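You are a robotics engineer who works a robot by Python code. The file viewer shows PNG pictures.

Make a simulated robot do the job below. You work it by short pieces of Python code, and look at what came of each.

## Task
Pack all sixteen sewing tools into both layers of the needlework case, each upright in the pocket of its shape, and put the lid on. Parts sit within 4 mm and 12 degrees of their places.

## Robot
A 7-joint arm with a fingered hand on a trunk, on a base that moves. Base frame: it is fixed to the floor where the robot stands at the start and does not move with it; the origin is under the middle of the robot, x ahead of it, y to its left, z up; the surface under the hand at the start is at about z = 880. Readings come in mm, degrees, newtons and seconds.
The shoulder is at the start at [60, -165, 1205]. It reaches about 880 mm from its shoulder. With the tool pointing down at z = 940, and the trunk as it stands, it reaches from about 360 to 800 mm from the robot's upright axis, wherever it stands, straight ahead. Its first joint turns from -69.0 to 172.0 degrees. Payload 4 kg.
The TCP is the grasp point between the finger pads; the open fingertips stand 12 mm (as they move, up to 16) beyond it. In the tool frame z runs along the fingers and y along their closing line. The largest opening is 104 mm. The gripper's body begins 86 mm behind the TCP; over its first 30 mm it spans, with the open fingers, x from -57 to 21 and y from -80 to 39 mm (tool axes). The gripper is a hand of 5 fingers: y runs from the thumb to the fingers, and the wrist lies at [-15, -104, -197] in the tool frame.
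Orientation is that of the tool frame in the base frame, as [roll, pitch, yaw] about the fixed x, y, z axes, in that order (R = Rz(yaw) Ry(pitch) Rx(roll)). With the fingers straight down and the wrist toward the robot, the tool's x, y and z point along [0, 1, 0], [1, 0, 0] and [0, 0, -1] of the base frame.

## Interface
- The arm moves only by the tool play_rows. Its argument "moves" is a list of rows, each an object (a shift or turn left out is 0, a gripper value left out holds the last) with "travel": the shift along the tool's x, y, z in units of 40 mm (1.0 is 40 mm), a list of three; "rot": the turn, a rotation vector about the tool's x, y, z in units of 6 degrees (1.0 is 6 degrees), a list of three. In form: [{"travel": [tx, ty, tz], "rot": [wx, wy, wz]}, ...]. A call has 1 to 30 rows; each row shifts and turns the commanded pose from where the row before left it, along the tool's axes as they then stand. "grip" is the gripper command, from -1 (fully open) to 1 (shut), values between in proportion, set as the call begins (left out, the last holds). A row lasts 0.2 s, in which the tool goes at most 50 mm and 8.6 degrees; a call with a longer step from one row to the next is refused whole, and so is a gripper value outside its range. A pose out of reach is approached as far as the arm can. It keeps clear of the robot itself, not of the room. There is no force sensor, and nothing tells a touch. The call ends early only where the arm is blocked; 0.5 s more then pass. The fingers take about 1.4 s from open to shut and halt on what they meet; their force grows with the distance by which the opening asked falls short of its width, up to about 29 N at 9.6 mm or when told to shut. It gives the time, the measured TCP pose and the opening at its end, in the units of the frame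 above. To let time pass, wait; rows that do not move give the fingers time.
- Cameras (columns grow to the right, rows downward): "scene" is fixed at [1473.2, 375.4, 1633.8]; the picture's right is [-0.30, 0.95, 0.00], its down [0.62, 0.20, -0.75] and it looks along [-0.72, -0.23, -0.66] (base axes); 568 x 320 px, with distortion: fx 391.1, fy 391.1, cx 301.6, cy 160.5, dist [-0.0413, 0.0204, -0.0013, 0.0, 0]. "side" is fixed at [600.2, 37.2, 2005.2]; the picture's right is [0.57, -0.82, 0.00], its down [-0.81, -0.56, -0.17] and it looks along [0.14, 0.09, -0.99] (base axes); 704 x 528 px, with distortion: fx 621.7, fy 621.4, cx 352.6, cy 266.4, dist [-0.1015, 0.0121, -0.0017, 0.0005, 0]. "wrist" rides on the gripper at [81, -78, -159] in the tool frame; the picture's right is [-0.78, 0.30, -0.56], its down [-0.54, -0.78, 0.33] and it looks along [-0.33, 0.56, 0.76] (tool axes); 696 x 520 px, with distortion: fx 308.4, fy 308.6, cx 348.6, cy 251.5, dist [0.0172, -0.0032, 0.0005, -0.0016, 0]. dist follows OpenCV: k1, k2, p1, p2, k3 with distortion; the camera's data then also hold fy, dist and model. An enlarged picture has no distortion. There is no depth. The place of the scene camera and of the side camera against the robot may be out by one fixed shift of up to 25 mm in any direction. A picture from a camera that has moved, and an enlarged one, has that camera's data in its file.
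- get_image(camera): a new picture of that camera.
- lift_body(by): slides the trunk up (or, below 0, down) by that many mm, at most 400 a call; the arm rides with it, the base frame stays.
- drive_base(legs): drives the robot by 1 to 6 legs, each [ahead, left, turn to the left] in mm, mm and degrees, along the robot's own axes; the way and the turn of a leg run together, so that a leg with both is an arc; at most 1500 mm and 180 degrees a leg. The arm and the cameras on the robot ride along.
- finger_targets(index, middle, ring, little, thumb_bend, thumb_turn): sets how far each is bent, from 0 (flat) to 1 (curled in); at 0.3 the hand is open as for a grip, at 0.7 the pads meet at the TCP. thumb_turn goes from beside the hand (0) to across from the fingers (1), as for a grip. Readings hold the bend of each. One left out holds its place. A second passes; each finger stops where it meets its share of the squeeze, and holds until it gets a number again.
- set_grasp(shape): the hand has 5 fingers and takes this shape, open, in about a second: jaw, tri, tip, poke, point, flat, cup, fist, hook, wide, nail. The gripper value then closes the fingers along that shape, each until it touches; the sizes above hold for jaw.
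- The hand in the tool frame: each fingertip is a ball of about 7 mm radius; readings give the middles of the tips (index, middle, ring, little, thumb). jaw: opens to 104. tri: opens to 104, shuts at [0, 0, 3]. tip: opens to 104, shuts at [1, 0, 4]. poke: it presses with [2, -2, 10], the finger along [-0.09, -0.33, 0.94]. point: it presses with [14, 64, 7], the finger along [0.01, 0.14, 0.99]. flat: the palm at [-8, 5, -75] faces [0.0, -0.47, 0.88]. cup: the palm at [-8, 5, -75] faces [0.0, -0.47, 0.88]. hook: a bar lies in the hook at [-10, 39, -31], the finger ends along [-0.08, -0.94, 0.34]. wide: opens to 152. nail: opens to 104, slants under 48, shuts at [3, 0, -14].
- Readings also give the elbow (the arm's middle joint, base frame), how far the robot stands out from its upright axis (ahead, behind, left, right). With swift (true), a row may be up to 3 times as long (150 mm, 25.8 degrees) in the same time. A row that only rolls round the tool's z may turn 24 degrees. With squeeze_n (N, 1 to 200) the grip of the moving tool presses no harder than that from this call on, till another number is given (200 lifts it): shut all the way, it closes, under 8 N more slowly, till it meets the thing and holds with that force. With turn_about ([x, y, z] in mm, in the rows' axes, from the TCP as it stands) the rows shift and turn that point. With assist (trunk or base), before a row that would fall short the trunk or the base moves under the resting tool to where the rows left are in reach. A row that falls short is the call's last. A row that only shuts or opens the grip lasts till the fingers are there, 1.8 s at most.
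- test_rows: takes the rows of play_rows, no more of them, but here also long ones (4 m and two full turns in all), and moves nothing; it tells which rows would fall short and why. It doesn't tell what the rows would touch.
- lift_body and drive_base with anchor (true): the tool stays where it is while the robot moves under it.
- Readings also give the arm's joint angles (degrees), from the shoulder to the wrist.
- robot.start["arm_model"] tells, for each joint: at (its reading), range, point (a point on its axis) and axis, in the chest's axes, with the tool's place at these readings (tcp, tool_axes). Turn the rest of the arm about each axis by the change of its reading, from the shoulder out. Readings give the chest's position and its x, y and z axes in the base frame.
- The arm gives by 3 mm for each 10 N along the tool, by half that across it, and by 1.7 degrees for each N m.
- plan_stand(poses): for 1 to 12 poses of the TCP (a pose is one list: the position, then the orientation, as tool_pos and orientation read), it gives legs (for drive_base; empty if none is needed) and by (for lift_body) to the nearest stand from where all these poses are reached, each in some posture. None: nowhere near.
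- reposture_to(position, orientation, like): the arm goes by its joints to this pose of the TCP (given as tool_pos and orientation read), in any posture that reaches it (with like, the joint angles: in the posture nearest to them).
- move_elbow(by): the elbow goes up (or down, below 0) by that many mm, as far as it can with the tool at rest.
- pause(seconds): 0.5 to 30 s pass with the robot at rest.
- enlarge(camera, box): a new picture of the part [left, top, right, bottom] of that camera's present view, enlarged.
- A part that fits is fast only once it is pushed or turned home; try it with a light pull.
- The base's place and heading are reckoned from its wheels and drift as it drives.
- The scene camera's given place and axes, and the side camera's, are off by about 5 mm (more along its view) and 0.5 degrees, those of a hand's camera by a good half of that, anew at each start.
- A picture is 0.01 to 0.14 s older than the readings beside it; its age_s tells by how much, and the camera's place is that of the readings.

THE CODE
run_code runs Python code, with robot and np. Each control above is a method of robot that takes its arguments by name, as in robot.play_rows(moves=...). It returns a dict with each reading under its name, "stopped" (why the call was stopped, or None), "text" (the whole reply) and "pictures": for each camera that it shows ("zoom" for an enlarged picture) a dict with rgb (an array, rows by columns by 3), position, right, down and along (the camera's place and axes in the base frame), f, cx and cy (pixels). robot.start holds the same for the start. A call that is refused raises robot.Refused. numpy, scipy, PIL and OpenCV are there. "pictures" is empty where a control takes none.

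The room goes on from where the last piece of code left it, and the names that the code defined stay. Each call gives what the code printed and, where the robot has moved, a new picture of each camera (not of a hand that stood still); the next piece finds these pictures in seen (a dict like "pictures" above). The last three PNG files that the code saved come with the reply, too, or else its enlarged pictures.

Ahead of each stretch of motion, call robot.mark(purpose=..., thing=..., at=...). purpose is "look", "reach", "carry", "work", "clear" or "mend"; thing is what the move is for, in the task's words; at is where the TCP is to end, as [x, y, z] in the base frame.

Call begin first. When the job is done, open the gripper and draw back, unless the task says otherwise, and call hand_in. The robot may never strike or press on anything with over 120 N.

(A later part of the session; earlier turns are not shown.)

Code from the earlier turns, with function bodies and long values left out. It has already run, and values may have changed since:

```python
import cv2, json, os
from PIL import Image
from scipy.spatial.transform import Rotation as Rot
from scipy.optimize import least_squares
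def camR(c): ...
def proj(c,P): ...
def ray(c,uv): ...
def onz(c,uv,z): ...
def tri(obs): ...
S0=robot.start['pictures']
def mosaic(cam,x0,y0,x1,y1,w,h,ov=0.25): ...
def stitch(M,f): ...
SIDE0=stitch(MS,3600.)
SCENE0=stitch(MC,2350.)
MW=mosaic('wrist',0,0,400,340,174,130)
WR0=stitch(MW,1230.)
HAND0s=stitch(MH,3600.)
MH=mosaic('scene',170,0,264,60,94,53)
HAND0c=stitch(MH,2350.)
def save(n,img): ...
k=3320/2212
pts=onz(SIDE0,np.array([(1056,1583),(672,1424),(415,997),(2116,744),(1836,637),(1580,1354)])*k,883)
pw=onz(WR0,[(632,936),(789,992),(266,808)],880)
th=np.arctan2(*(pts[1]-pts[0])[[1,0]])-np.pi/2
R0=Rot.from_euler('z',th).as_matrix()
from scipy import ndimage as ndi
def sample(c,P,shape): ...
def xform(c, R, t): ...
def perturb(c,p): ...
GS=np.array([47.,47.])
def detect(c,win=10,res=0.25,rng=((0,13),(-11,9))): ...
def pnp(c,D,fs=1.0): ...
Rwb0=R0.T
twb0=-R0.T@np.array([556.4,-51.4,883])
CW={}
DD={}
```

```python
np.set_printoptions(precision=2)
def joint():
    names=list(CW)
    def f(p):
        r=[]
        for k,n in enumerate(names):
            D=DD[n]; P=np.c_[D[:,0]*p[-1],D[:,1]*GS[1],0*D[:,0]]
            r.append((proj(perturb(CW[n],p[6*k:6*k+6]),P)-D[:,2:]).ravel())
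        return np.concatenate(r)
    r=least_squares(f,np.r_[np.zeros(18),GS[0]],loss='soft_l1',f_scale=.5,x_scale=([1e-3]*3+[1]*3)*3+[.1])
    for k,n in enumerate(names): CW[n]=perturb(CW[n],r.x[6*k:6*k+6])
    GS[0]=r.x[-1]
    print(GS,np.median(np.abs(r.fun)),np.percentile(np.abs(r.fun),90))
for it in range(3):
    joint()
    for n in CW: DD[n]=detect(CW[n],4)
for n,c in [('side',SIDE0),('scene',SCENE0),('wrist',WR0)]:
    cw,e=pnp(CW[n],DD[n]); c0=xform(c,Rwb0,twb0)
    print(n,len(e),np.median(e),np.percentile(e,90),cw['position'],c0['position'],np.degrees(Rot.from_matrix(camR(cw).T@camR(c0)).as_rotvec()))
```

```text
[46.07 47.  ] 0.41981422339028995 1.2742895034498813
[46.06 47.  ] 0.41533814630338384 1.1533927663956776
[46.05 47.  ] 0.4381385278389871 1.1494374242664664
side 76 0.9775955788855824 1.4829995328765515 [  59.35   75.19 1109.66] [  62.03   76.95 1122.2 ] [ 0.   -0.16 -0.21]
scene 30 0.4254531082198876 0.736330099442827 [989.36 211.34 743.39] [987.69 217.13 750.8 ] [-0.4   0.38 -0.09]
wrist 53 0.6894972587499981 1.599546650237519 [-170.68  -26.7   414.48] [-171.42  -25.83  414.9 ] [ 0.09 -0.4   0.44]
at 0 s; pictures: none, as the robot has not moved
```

```python
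np.set_printoptions(precision=1)
sd,sc,wr=CW['side'],CW['scene'],CW['wrist']
def T(name,s=None,c=None,w=None):
    o=[]
    if s is not None:o.append((sd,np.array(s)*k+0.25))
    if c is not None:o.append((sc,c))
    if w is not None:o.append((wr,w))
    X,e=tri(o); print('%-16s'%name,X,e); return X
k=3320/2212
T('board nr',(1569,1360),(360,150),(1241,744))
T('board nl',(62,748),(1996,247))
T('board fl',(391,70),(2246,1034))
T('case nr',(1069,1117),(872,57),(659,211))
T('case nl',(522,897),(1455,87))
T('case fl',(679,545),(1474,376))
T('case fr',(1213,753),(811,335))
T('case nr bottom',(1058,1137),None,(634,403))
T('lid fr',(1833,618),(51,822),(1357,229))
T('lid nr',(1707,947),(219,451),(1312,420))
T('lid fl',(1324,423),(762,879))
T('lid knob',(1523,668),(461,611),(1139,129))
T('tray fl',(416,86),(2181,981))
T('tray fr',(864,258),(1454,922))
T('tray nr',(736,545),(1436,553))
T('tray cut1',(332,386),(1997,591))
T('tray cut2',(304,319),(2085,654))
T('tray knob',(568,294),(1787,718))
T('blue needles fr',None,None,None) if 0 else None
T('blue hooks far-l',(1071,928),(921,308)) 
T('blue hooks far-a',(996,898),(1011,312)) 
T('blue hooks near-r',(1049,986),(928,259),) 
T('blue hooks near-l',(971,955),(1015,264),(532,98) if 0 else None) 
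T('blue chalk',(806,876),(1206,282))
T('spoolA',(1218,451),(894,777))
T('spoolB',(1257,1051),(703,251),(897,355))
T('spoolC',(1181,1117),(766,189),(806,391))
T('wax',(1344,1188),(595,173),(1010,507))
T('bottle',(1474,926),(489,375),(1121,313))
T('thimble',(517,712),(1571,333))
T('tape',(218,593),(1944,353))
T('blackknob',(318,685),(1784,304))
T('needles txt',(1553,1126),(388,259),(1213,509))
T('hooks txt',(1193,563),(889,643))
T('chalk txt',(521,572),(1650,445))
T('bodkins txt',(1573,988),(373,366),(1213,404))
T('pink',(1261,1153),(685,183),(908,455))
T('wood c',(381,712),(1719,279))
T('wood c',(465,855),(1551,214))
T('silver',(253,451),(2022,497))
T('silver',(237,497),(2006,450))
T('silver',(371,478),(1869,501))
T('corner block',(569,845),(1436,142))
```

```text
board nr         [ 178.8 -180.1    7.8] [0.8 0.5 0.5]
board nl         [184.9 577.9   8.8] [0.5 0.5]
board fl         [561.7 575.5   7.6] [0.3 0.3]
case nr          [188.8  71.3  90.2] [0.8 0.5 0.7]
case nl          [189.4 326.8  89.6] [0.4 0.4]
case fl          [362.1 325.3  90. ] [0. 0.]
case fr          [361.1  70.9  89.8] [0.1 0.1]
case nr bottom   [188.   71.2   9.3] [0.8 0.8]
lid fr           [ 552.3 -176.3   20.3] [2.3 2.  0.7]
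lid nr           [ 379.9 -174.2   21.2] [0.1 0.1 0.1]
lid fl           [554.1  79.3  20.7] [0.4 0.4]
lid knob         [466.2 -47.5  41.4] [0.8 0.8 0.2]
tray fl          [552.1 553.9  21.2] [0.3 0.3]
tray fr          [550.5 315.7  20.8] [0. 0.]
tray nr          [392.4 317.   21.6] [0. 0.]
tray cut1        [394.  528.4  22.3] [0.6 0.6]
tray cut2        [420.5 555.   21.5] [0.3 0.3]
tray knob        [472.3 434.8  40.5] [0.3 0.3]
blue hooks far-l [278.3 101.8  24.5] [0. 0.]
blue hooks far-a [278.3 139.9  25.1] [0.9 0.9]
blue hooks near-r [249.  101.3  25.7] [0.1 0.1]
blue hooks near-l [249.2 139.8  25.8] [0.1 0.1]
blue chalk       [255.1 223.9  27.2] [0.2 0.2]
spoolA           [517.2 120.9  31.8] [0.3 0.3]
spoolB           [255.8   2.6  29.5] [0.3 0.2 0.2]
spoolC           [214.3  23.7  30. ] [0.2 0.1 0.2]
wax              [211.5 -55.5  31.8] [0.2 0.1 0.2]
bottle           [344.5 -68.7  37.7] [0.2 0.1 0.2]
thimble          [276.7 378.   30.6] [0.2 0.2]
tape             [277.2 530.9  32. ] [0. 0.]
blackknob        [253.8 469.   32.4] [0.1 0.1]
needles txt      [ 273.2 -134.    30.5] [0.1 0.2 0.3]
hooks txt        [460.7 111.9  32.5] [0.1 0.1]
chalk txt        [339.3 403.1  32.6] [0. 0.]
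bodkins txt      [ 336.3 -121.5   29.9] [0.1 0.1 0.1]
pink             [212.3 -15.   29. ] [0.9 1.  0.3]
wood c           [251.4 437.   41.5] [3.5 3.5]
wood c           [205.  374.   32.2] [1.1 1.1]
silver           [348.8 547.6  26.1] [0.1 0.1]
silver           [325.  545.8  26.6] [0.9 0.9]
silver           [356.8 488.   27.6] [1.2 1.2]
corner block     [219.2 318.2  83.2] [0.1 0.1]
at 0 s; pictures: none, as the robot has not moved
```

```python
def ortho(c,x0,x1,y0,y1,z,s=5,grid=10,lab=20):
    xs=x1-(np.arange(int((x1-x0)*s)))/s; ys=y1-(np.arange(int((y1-y0)*s)))/s
    X,Y=np.meshgrid(xs,ys,indexing='ij')
    im=sample(c,np.c_[X.ravel(),Y.ravel(),np.full(X.size,z)],X.shape).copy()
    if grid:
        for x in np.arange(np.ceil(x0/grid)*grid,x1,grid):
            for y in np.arange(np.ceil(y0/grid)*grid,y1,grid):
                cv2.circle(im,(int(round((y1-y)*s)),int(round((x1-x)*s))),1,(0,255,0),-1)
        for x in np.arange(np.ceil(x0/lab)*lab,x1,lab): cv2.putText(im,str(int(x)),(0,int((x1-x)*s)+4),0,0.4,(255,255,255),1)
        for y in np.arange(np.ceil(y0/lab)*lab,y1,lab): cv2.putText(im,str(int(y)),(int((y1-y)*s)-12,12),0,0.4,(255,255,255),1)
    return im
save('a.png',ortho(sd,175,375,60,340,25.3,5))
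save('b.png',ortho(sd,380,570,300,580,21.3,5))
save('c.png',ortho(sd,175,375,60,340,90,5))
```

```text
at 0 s; pictures: a.png, b.png, c.png
```

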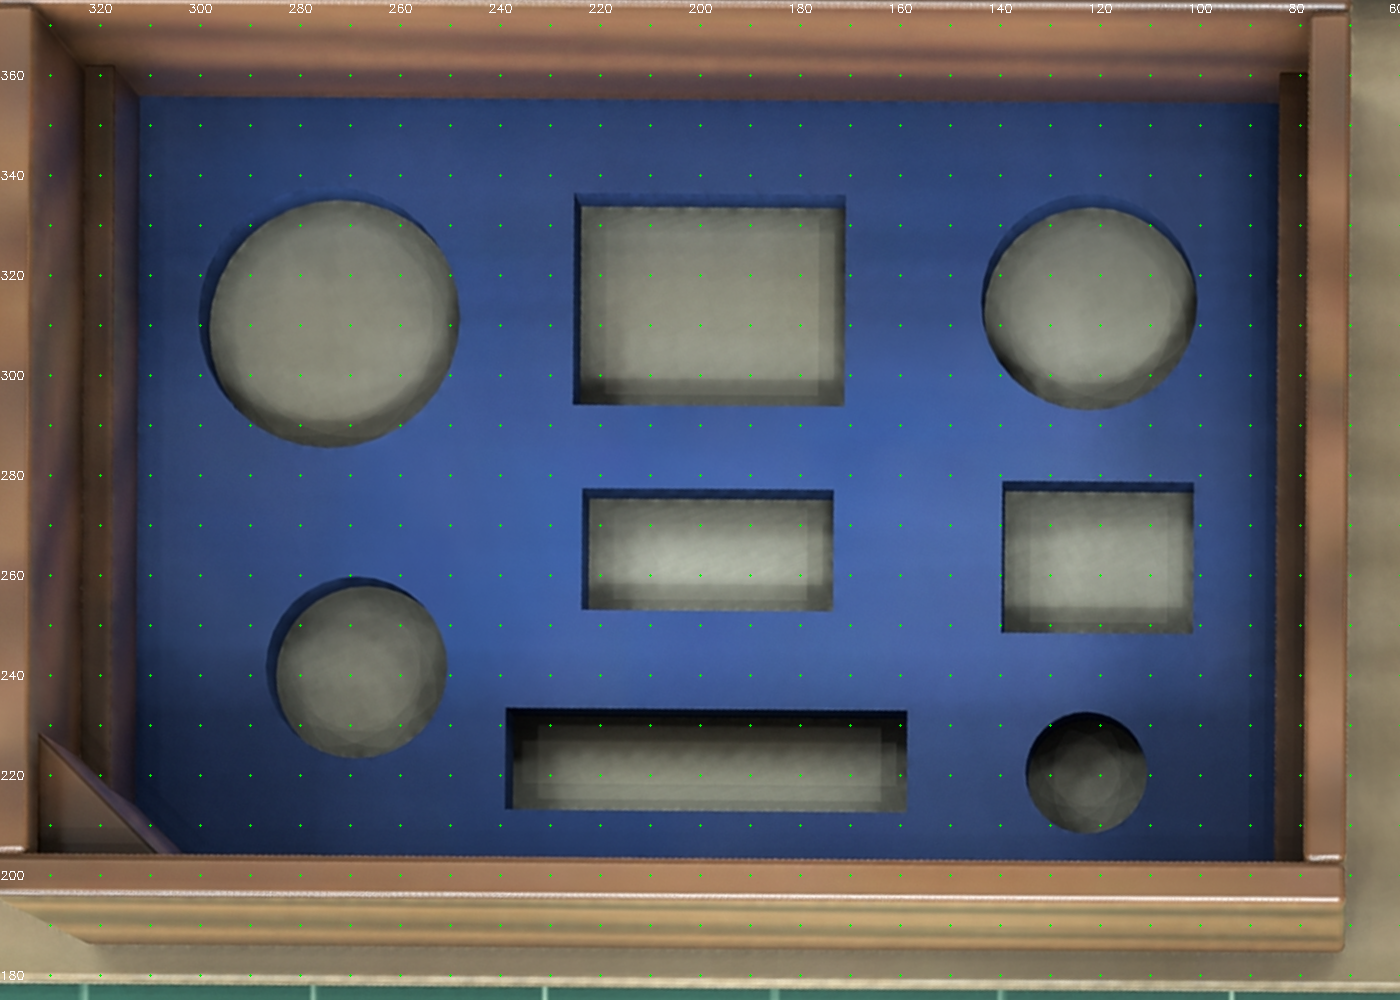

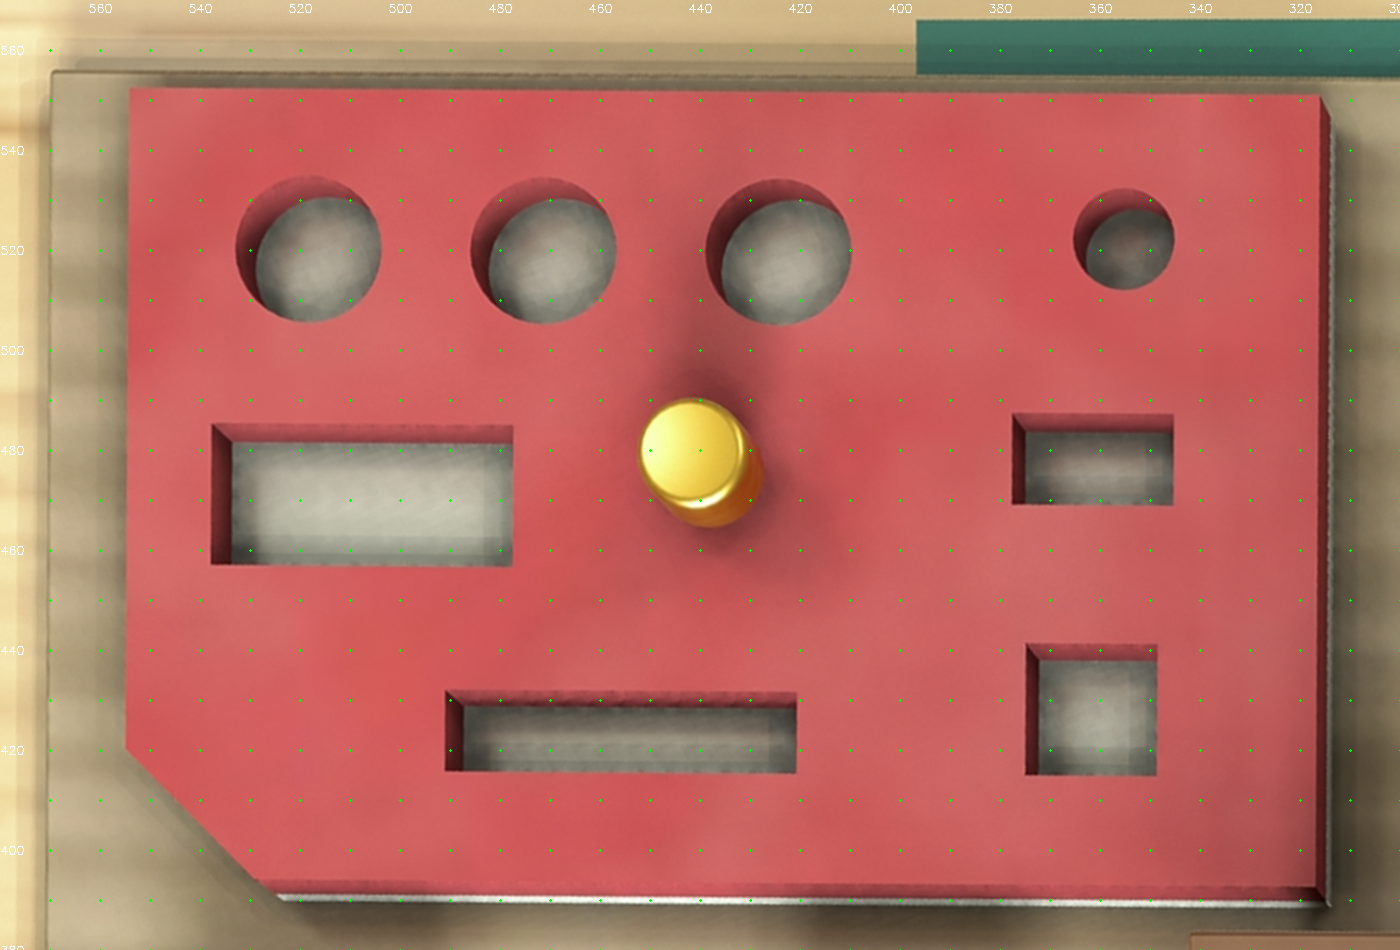

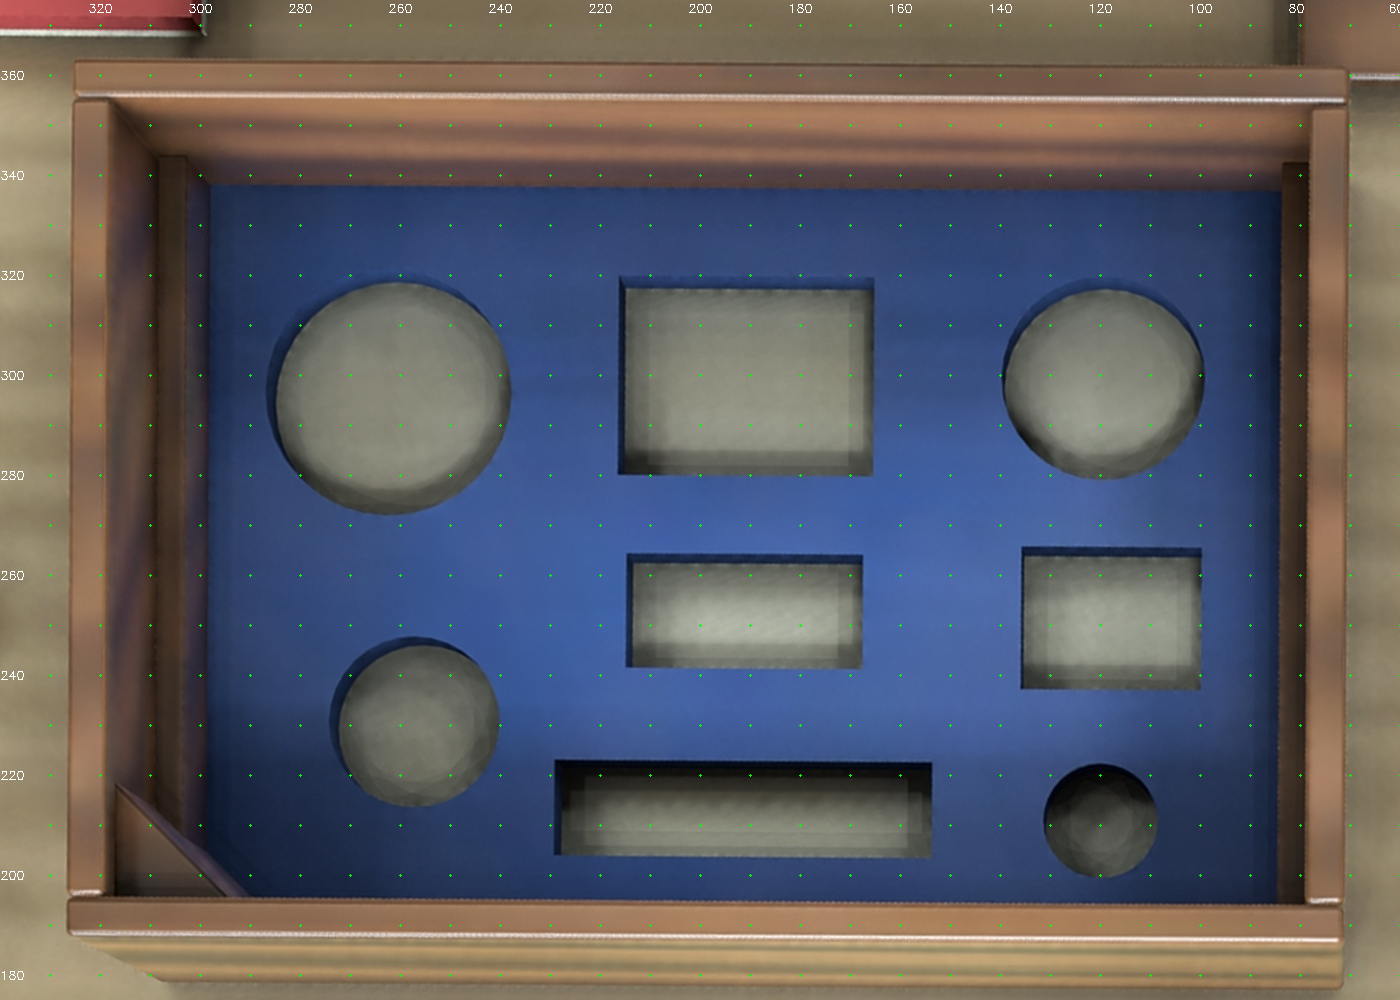

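```python
save('a.png',ortho(sd,185,370,-175,50,30,6))
save('b.png',ortho(sd,180,375,350,580,31,6))
save('c.png',ortho(sd,370,570,-185,150,31,4))
```

```text
at 0 s; pictures: a.png, b.png, c.png
```

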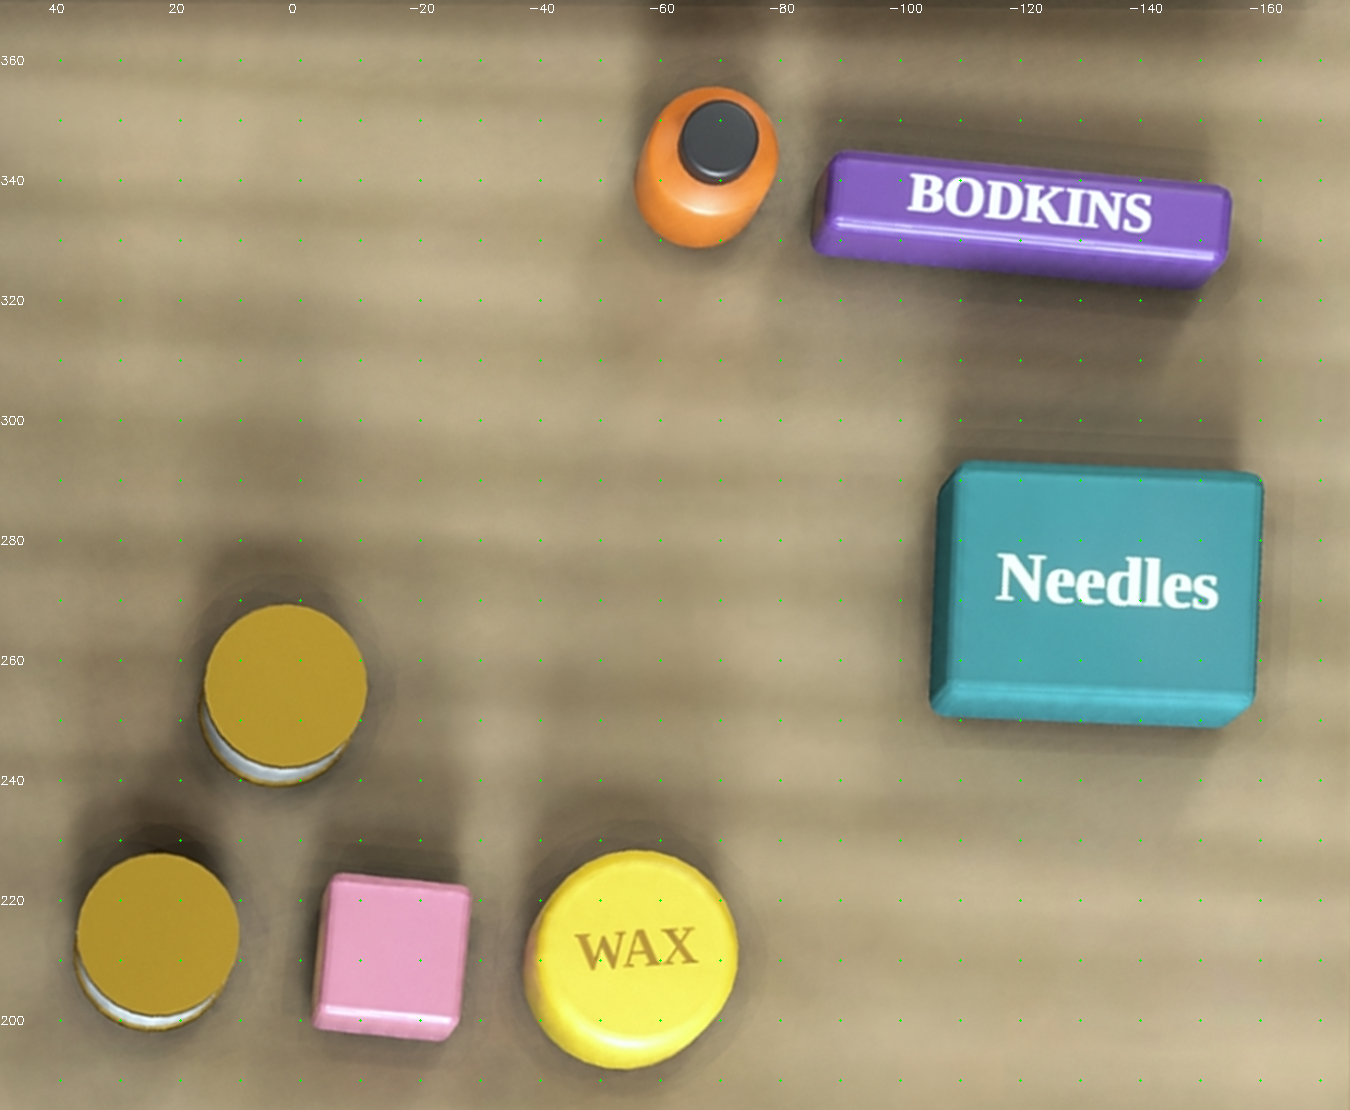

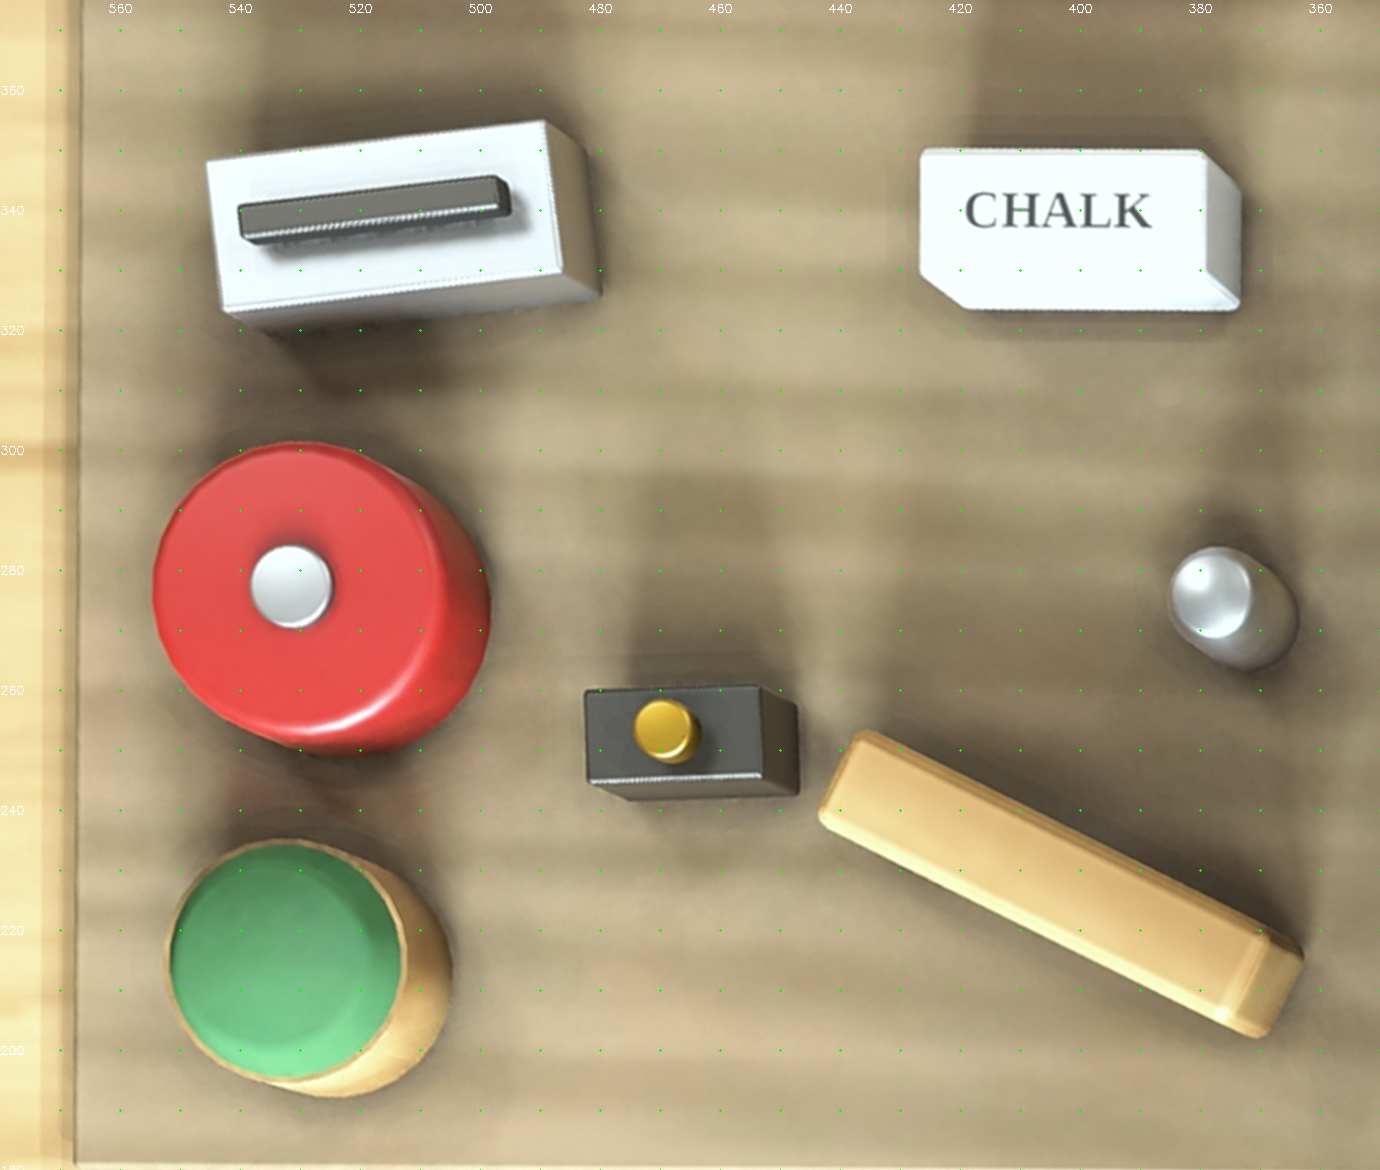

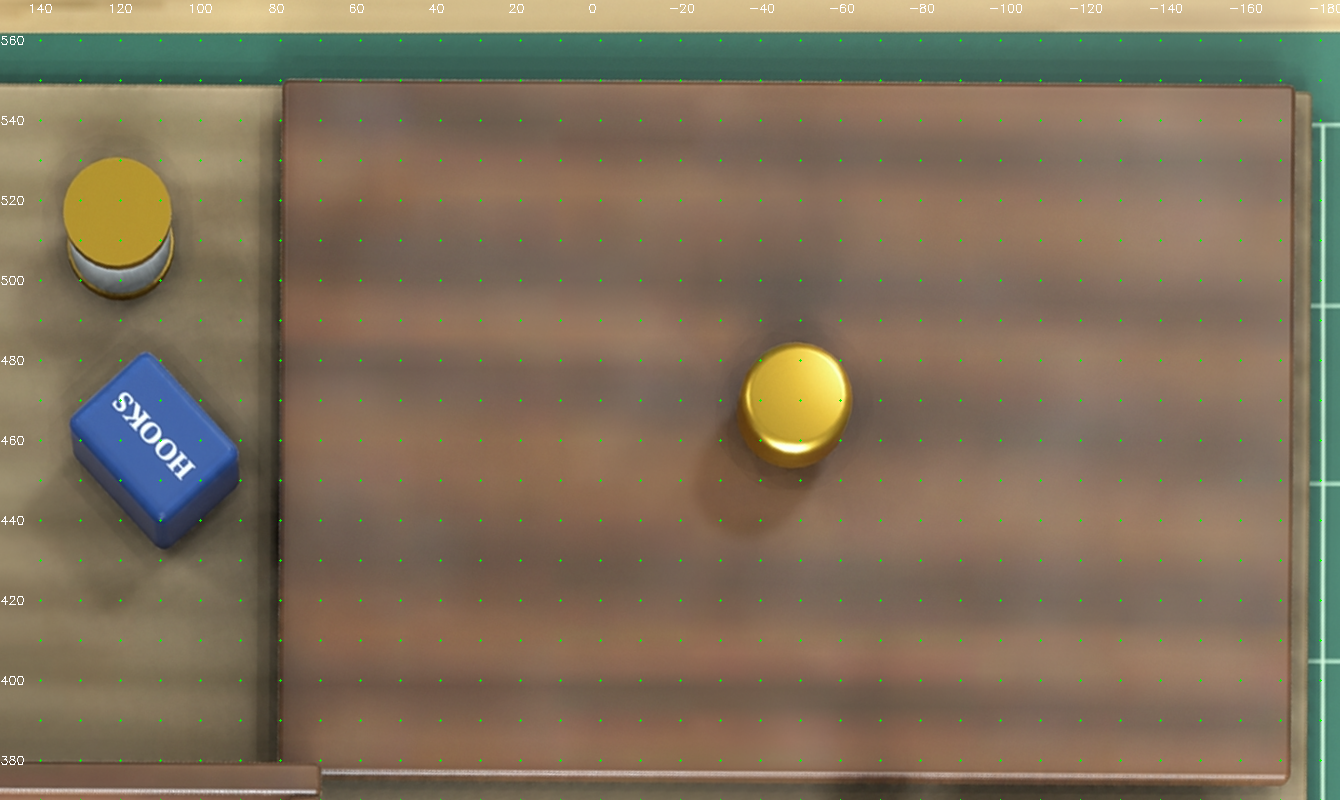

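```python
def tocam(c,ref_nom,ref_w):
    # carry calibration of a fixed camera over to a new picture of it
    d=dict(c)
    for kk in ['position','right','down','along']: d[kk]=ref_w[kk]
    return d
sF=tocam(S0['side'],None,sd); cF=tocam(S0['scene'],None,sc); wF=tocam(S0['wrist'],None,wr)
print('edge',onz(sF,[(0,345),(380,516),(200,437)],0))
print('edge wr',onz(wF,[(0,344),(280,397),(467,418)],0))
print('floor seen',onz(wF,[(0,344),(100,362),(280,397),(467,418)],-882))
# base->W from wrist
def Tm(R,t):
    M=np.eye(4);M[:3,:3]=R;M[:3,3]=t;return M
def Tcam(c): return Tm(camR(c).T,np.array(c['position'],float))
Twb=Tcam(wr)@np.linalg.inv(Tcam(WR0)); print(np.round(Twb,3)); print(Rot.from_matrix(Twb[:3,:3]).as_euler('xyz',degrees=True))
for z in [-882+200,-882+300,-882+400]:
    print(z+882,'estop',onz(sF,[(232,498),(235,465),(320,510)],z), onz(wF,[(44,510),(75,490),(0,452)],z))
print('estop',tri([(sF,(232,498)),(wF,(44,510))]))
a=robot.enlarge(camera='side',box=[130,400,390,528])['pictures']['zoom']
a=robot.enlarge(camera='scene',box=[220,0,440,125])['pictures']['zoom']
a=robot.enlarge(camera='wrist',box=[0,300,300,520])['pictures']['zoom']
```

```text
edge [[-142.6  691.1    0. ]
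 [-153.5  -61.8    0. ]
 [-147.   280.     0. ]]
edge wr [[-145.8   75.     0. ]
 [-153.5 -197.5    0. ]
 [-137.5 -566.7    0. ]]
floor seen [[  -92.7   291.5  -882. ]
 [  -97.5    55.8  -882. ]
 [ -116.6  -560.8  -882. ]
 [  -66.9 -1715.8  -882. ]]
[[   1.     0.2   -0.  -523.7]
 [  -0.2    1.    -0.   169.7]
 [   0.     0.     1.  -885.6]
 [   0.     0.     0.     1. ]]
[  0.2  -0.4 -12.1]
200 estop [[-394.7  255.8 -682. ]
 [-307.3  283.3 -682. ]
 [-331.2   15.2 -682. ]] [[-415.4   12.6 -682. ]
 [-379.9  -27.  -682. ]
 [-314.2  136.7 -682. ]]
300 estop [[-369.3  245.7 -582. ]
 [-286.8  271.7 -582. ]
 [-309.4   18.5 -582. ]] [[-393.1    9.  -582. ]
 [-360.8  -27.  -582. ]
 [-301.1  121.8 -582. ]]
400 estop [[-344.   235.6 -482. ]
 [-266.4  260.1 -482. ]
 [-287.6   21.9 -482. ]] [[-370.8    5.4 -482. ]
 [-341.7  -26.9 -482. ]
 [-288.   106.9 -482. ]]
estop (array([ 309.6,  -70.4, 2317.5]), array([59.9, 59.9]))
at 0 s; pictures: 108_zoom.png, 109_zoom.png, 110_zoom.png
```

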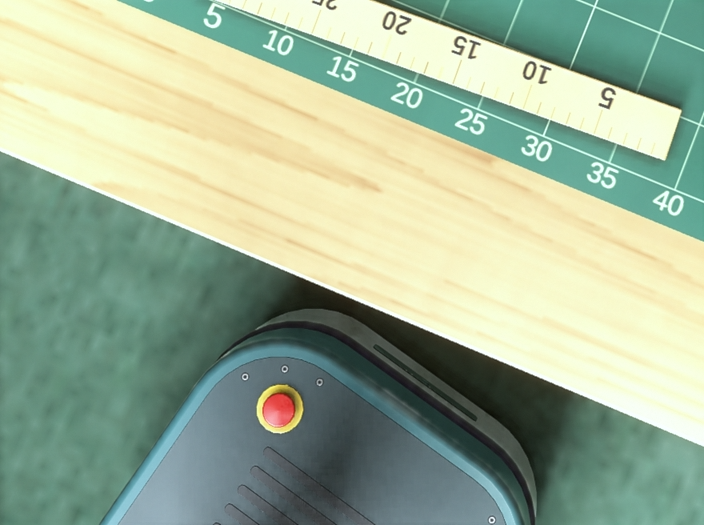

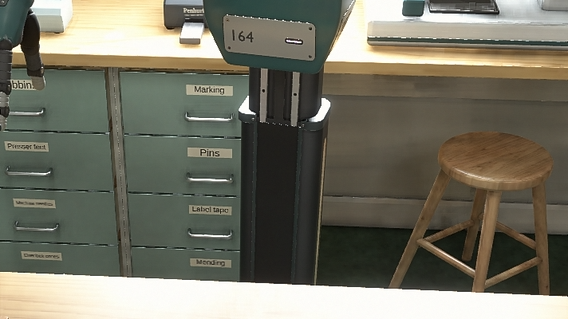

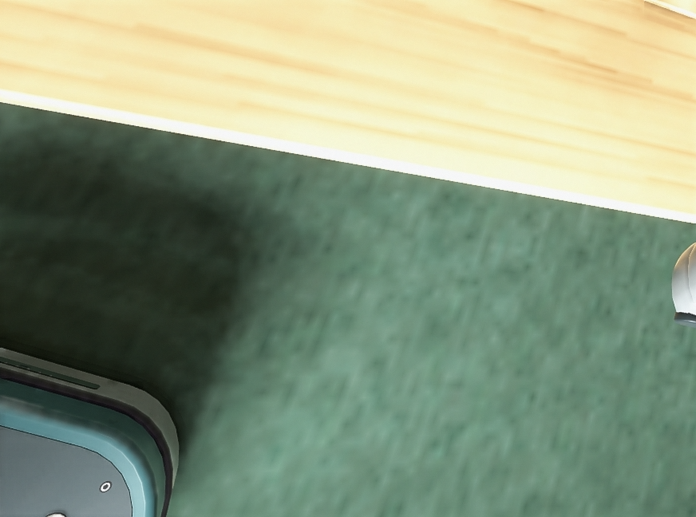

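```python
AM=robot.start['arm_model']
q_at=np.array(AM['at']);AP=np.array(AM['point']);AA=np.array(AM['axis']);AA/=np.linalg.norm(AA,axis=1,keepdims=True);QR=np.array(AM['range'])
def orth(M):
    U,S,Vt=np.linalg.svd(M);return U@Vt
T0=Tm(orth(np.array(AM['tool_axes']).T),np.array(AM['tcp']))
def rod(a,t):
    K=np.array([[0,-a[2],a[1]],[a[2],0,-a[0]],[-a[1],a[0],0]]);return np.eye(3)+np.sin(t)*K+(1-np.cos(t))*K@K
def fk(q,full=False):
    M=np.eye(4);pts=[];axs=[]
    for i in range(7):
        pts.append(M[:3,:3]@AP[i]+M[:3,3]);axs.append(M[:3,:3]@AA[i])
        R=rod(AA[i],np.radians(q[i]-q_at[i]));M=M@Tm(R,AP[i]-R@AP[i])
    return (M@T0,np.array(pts),np.array(axs)) if full else M@T0
def Rtool(az,lean=0,pitch=0):
    # az: direction of tool y in the plane; lean>0: hand leans toward its +x side; pitch>0: hand leans back toward thumb side
    a=np.radians(az);y=np.array([np.cos(a),np.sin(a),0]);z=np.array([0,0,-1.]);x=np.cross(y,z)
    return np.c_[x,y,z]@Rot.from_euler('y',-lean,degrees=True).as_matrix()@Rot.from_euler('x',-pitch,degrees=True).as_matrix()
print(Rtool(0,20,0)[:,2],Rtool(0,0,20)[:,2])
def pose6(M): return [float(v) for v in np.r_[M[:3,3],Rot.from_matrix(M[:3,:3]).as_euler('xyz',degrees=True)]]
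Tbw=np.linalg.inv(Twb)
for p,az in [((517,121,25),0),((472,435,35),0),((517,121,25),90),((620,121,25),0),((700,121,25),0)]:
    r=robot.plan_stand(poses=[pose6(Tbw@Tm(Rtool(az),p))]);print(p,az,r['text'])
ps=[pose6(Tbw@Tm(Rtool(az),p)) for p,az in [((517,121,25),0),((472,435,35),0),((273,-134,25),90),((277,531,25),0),((220,122,35),125),((466,-47,35),0)]]
print(robot.plan_stand(poses=ps)['text'])
print('post',tri([(sF,(570,482)),(cF,(163,89))]),'bulb',tri([(sF,(505,454)),(cF,(195,107))]))
print('column',onz(cF,[(311,39),(347,39)],60))
```

```text
[ 0.  -0.3 -0.9] [ 0.3  0.  -0.9]
(517, 121, 25) 0 legs: [[225.0, -75.0, 0.0], [0.0, 0.0, 90.0]]
by: -100.0
(472, 435, 35) 0 legs: [[150.0, 300.0, 0.0], [0.0, 0.0, 60.0]]
by: -100.0
(517, 121, 25) 90 legs: None
by: None
(620, 121, 25) 0 legs: None
by: None
(700, 121, 25) 0 legs: None
by: None
legs: [[225.0, -75.0, 0.0], [0.0, 0.0, 90.0]]
by: -100.0
post (array([  25.2, -287.9,  162.5]), array([1.6, 1.6])) bulb (array([  27.7, -198.7,  105.6]), array([0.4, 0.4]))
column [[-595.7  107.1   60. ]
 [-607.4  258.9   60. ]]
at 0 s; pictures: scene, wrist, side
```

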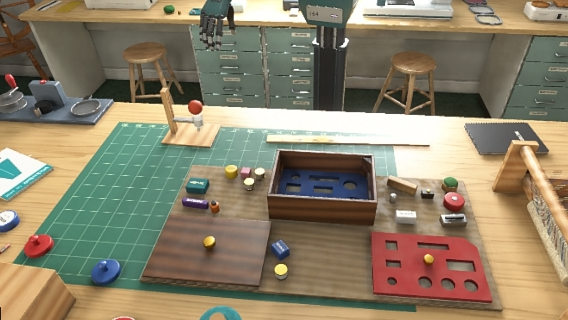

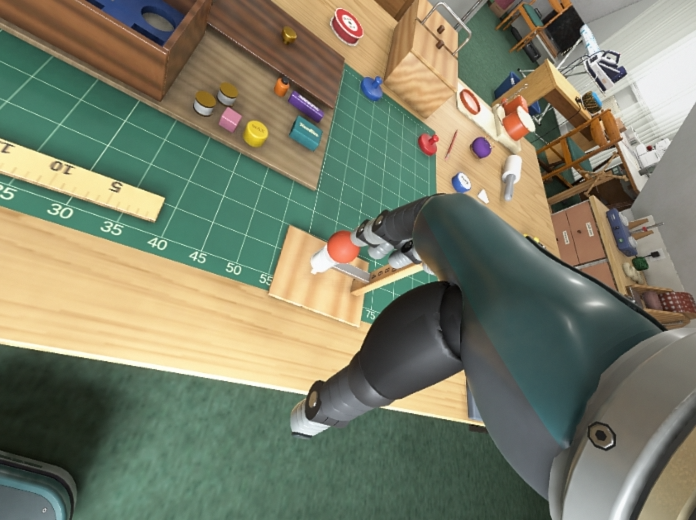

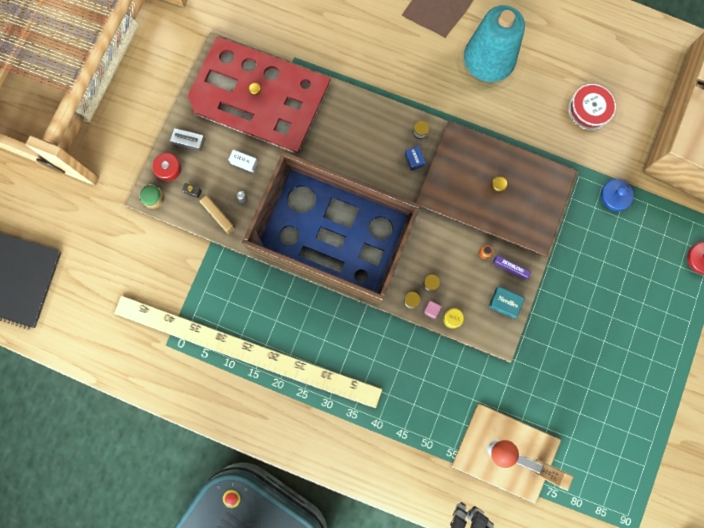

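```python
def ik(Tc,q0,iters=60,mar=4):
    q=np.array(q0,float);lo=QR[:,0]+mar;hi=QR[:,1]-mar
    for it in range(iters):
        M,pts,axs=fk(q,True)
        e=np.r_[Tc[:3,3]-M[:3,3],200*Rot.from_matrix(Tc[:3,:3]@M[:3,:3].T).as_rotvec()]
        n=np.linalg.norm(e)
        if n<0.3: return q,n
        J=np.r_[np.cross(axs,M[:3,3]-pts).T,200*axs.T]
        if n>120:e=e*120/n
        act=np.ones(7)
        for _ in range(3):
            Ja=J*act; dq=np.degrees(Ja.T@np.linalg.solve(Ja@Ja.T+100*np.eye(6),e))
            bad=((q>=hi-1e-6)&(dq>0))|((q<=lo+1e-6)&(dq<0))
            if not bad.any():break
            act[bad]=0
        q=np.clip(q+dq,lo,hi)
    return q,n
def chestW(x,y,h,z=320): return Tm(Rot.from_euler('z',h,degrees=True).as_matrix(),[x,y,z])
spots={'needles':(273,-134,25),'wax':(211,-56,25),'hooks':(461,112,25),'spoolA':(517,121,25),'lid':(466,-47,35),'tray':(472,435,35),'tape':(277,531,25),'cush':(214,531,25),'silver':(340,517,22),'cNR':(220,122,33),'cFR':(315,122,33),'cFL':(312,274,33),'cNL':(241,268,33)}
azs=list(range(-90,181,30))
def table(st):
    Ci=np.linalg.inv(chestW(*st));print('stand',st,azs)
    for n,p in spots.items():
        row={}
        for seq in ([a for a in azs if a>=30],[a for a in azs if a<30][::-1]):
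            q=q_at.copy()
            q,_=ik(Ci@Tm(Rtool(30),p),q,100)
            for a in seq:
                q,e=ik(Ci@Tm(Rtool(a),p),q); row[a]=e
        print('%-8s'%n,' '.join('%4s'%('ok' if row[a]<1 else int(row[a])) for a in azs))
for st in [(-300,300,0,260),(-330,230,45,260),(-400,180,90,260),(-330,180,75,260)]: table(st)
```

```text
stand (-300, 300, 0, 260) [-90, -60, -30, 0, 30, 60, 90, 120, 150, 180]
needles    ok   83   32   ok   ok   10   38   53   57   73
wax        ok   ok   ok   ok   ok   ok   ok    6   11   22
hooks     150  120   92   74   76   97  127  155  180  208
spoolA    188  159  134  120  122  140  168  195  219  244
lid       110  137   88   53   66  101  131  153  171  201
tray      310  286  262  242  232  235  249  272  297  322
tape      300  281  256  232  215  209  217  236  261  289
cush      285  268  243  217  198  189  195  213  239  268
silver    311  290  266  243  228  225  235  255  280  306
cNR        34    7   ok   ok   ok   ok   ok    5   31   50
cFR        73   43    9   ok   ok   ok   31   60   91  103
cFL       148  121   90   61   44   48   71  102  135  156
cNL       120   96   65   32    9    8   32   63   98  119
stand (-330, 230, 45, 260) [-90, -60, -30, 0, 30, 60, 90, 120, 150, 180]
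needles     8    2   ok   ok   ok   ok   ok   ok   ok   33
wax        ok   49   12   ok   ok   ok   ok   ok   ok   ok
hooks      ok   ok   ok   ok   ok   ok    5   99   87   60
spoolA     15   ok   ok   ok   ok    4  442  632  150  101
lid        ok   ok   ok   ok   ok    8   42   73   86  113
tray      112   82   49   21   10   30   65   98  122  135
tape      106   86   58   25   ok   ok   ok   34   61   87
cush       99   82   56   24   ok   ok   ok   10   39   67
silver    112   89   58   26   ok   ok   23   58   84  105
cNR        ok   ok   ok   ok   ok   ok   ok   ok   ok   ok
cFR        ok   ok   62   14   ok   ok   ok   ok   ok   ok
cFL        ok   ok   ok   ok   ok   ok   ok   ok   ok   ok
cNL         3   ok   ok   ok   ok   ok   ok   ok   ok   ok
stand (-400, 180, 90, 260) [-90, -60, -30, 0, 30, 60, 90, 120, 150, 180]
needles     6   ok    6   52   29    4  251  539   69  133
wax        ok   12    8   ok   27   47   26   ok   ok   35
hooks      16   ok   ok   ok   ok  235   71   90  105  124
spoolA     54   21    1    2   26   62  362  467  310  159
lid       187    6   ok    7  287  166  246  223  502  311
tray      488  334   ok   ok   ok   12   47  127  110  839
tape       ok   ok   ok   ok   ok   ok   ok   ok    2   22
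cush       ok   ok   ok   ok   ok   ok   ok   ok   ok   ok
silver     22   ok   ok   ok   ok   ok   ok    8  202  181
cNR       101   73   61   54   51   50   32    6   ok   ok
cFR        ok   ok   ok   ok   ok   ok   ok   ok    9    7
cFL        ok   ok   ok   ok   ok   ok   ok   ok   ok    4
cNL        ok   ok   ok   ok   ok   ok   ok   ok   ok   ok
stand (-330, 180, 75, 260) [-90, -60, -30, 0, 30, 60, 90, 120, 150, 180]
needles    ok   ok   ok   43   50   19   ok   ok    5   43
wax        ok   ok   ok   ok   83   65   29   ok   ok   ok
hooks      ok   ok   ok   ok   ok   ok    1   30   46   55
spoolA      5   ok   ok   ok   ok   ok   35   65   86   90
lid        ok   ok   ok   ok   ok   17  174  164  111  103
tray      492   ok   ok   ok   ok   ok   ok  395  239  488
tape        9   ok   ok   ok   ok   ok   ok   ok    3   22
cush       ok   ok   ok   ok   ok   ok   ok   ok   ok   ok
silver     26   ok   ok   ok   ok   ok   ok   ok   27   47
cNR        ok   62   44   45   ok   ok   ok   ok   ok   ok
cFR        ok   25   13   ok   ok   ok   ok   ok   ok   ok
cFL        ok   ok   ok   ok   ok   ok   ok   ok   ok   ok
cNL         4   ok   ok   ok   ok   ok   ok   ok   ok   ok
at 0 s; pictures: none, as the robot has not moved
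```

```python
def ps(p,az):
    r=robot.plan_stand(poses=[pose6(Tbw@Tm(Rtool(az),p))]);print(p,az,r['text'].replace('\n',' '))
for p,az in [((0,1300,100),60),((0,1600,100),60),((550,121,25),0),((580,121,25),0),((550,435,25),0),((517,121,25),45)]: ps(p,az)
```

```text
(0, 1300, 100) 60 legs: [[0.0, 825.0, 0.0]] by: 0.0
(0, 1600, 100) 60 legs: [[-75.0, 1125.0, 0.0]] by: 0.0
(550, 121, 25) 0 legs: None by: None
(580, 121, 25) 0 legs: None by: None
(550, 435, 25) 0 legs: [[150.0, 300.0, 0.0], [0.0, 0.0, 60.0]] by: -100.0
(517, 121, 25) 45 legs: None by: None
at 0 s; pictures: scene, wrist, side
```

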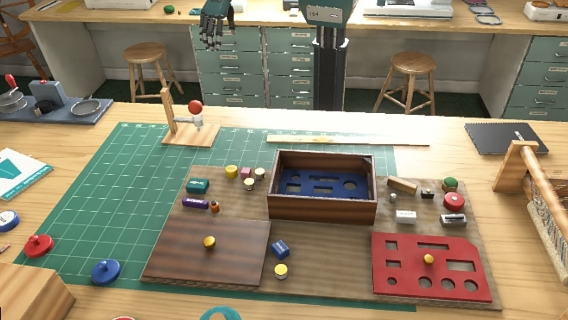

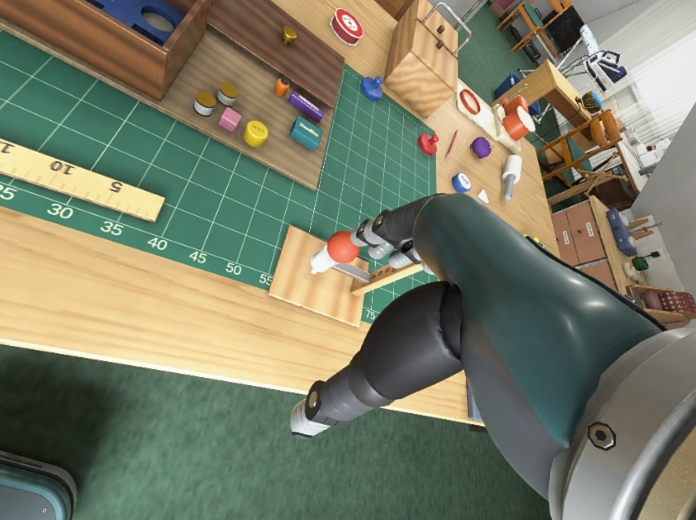

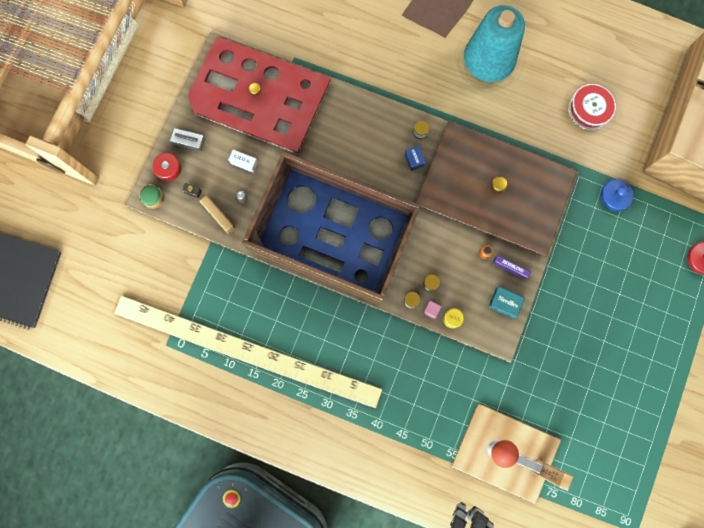

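```python
def ps(p,az):
    r=robot.plan_stand(poses=[pose6(Tbw@Tm(Rtool(az),p))])
    L=r.get('legs')
    if L: 
        h=np.radians(-12.3);x=-528.5+L[0][0]*np.cos(h)-L[0][1]*np.sin(h);y=174+L[0][0]*np.sin(h)+L[0][1]*np.cos(h)
        print(p,az,L,r['by'],'W',round(x),round(y),-12.3+sum(l[2] for l in L))
    else: print(p,az,L)
for y in [0,150,250,350,500]:
    for x in [500,535,570]: ps((x,y,25),0)
```

```text
(500, 0, 25) 0 [[225.0, -75.0, 0.0], [0.0, 0.0, 60.0]] -100.0 W -325 53 47.7
(535, 0, 25) 0 [[225.0, -75.0, 0.0], [0.0, 0.0, 60.0]] -100.0 W -325 53 47.7
(570, 0, 25) 0 None
(500, 150, 25) 0 [[225.0, -75.0, 0.0], [0.0, 0.0, 90.0]] -100.0 W -325 53 77.7
(535, 150, 25) 0 [[225.0, -75.0, 0.0], [0.0, 0.0, 90.0]] -100.0 W -325 53 77.7
(570, 150, 25) 0 None
(500, 250, 25) 0 [[150.0, 225.0, 0.0], [0.0, 0.0, 60.0]] -100.0 W -334 362 47.7
(535, 250, 25) 0 [[150.0, 225.0, 0.0], [0.0, 0.0, 60.0]] -100.0 W -334 362 47.7
(570, 250, 25) 0 None
(500, 350, 25) 0 [[150.0, 300.0, 0.0], [0.0, 0.0, 60.0]] -100.0 W -318 435 47.7
(535, 350, 25) 0 [[150.0, 300.0, 0.0], [0.0, 0.0, 60.0]] -100.0 W -318 435 47.7
(570, 350, 25) 0 None
(500, 500, 25) 0 [[150.0, 300.0, 0.0], [0.0, 0.0, 90.0]] -100.0 W -318 435 77.7
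(535, 500, 25) 0 [[150.0, 300.0, 0.0], [0.0, 0.0, 60.0]] -100.0 W -318 435 47.7
(570, 500, 25) 0 None
at 0 s; pictures: scene, wrist, side
```

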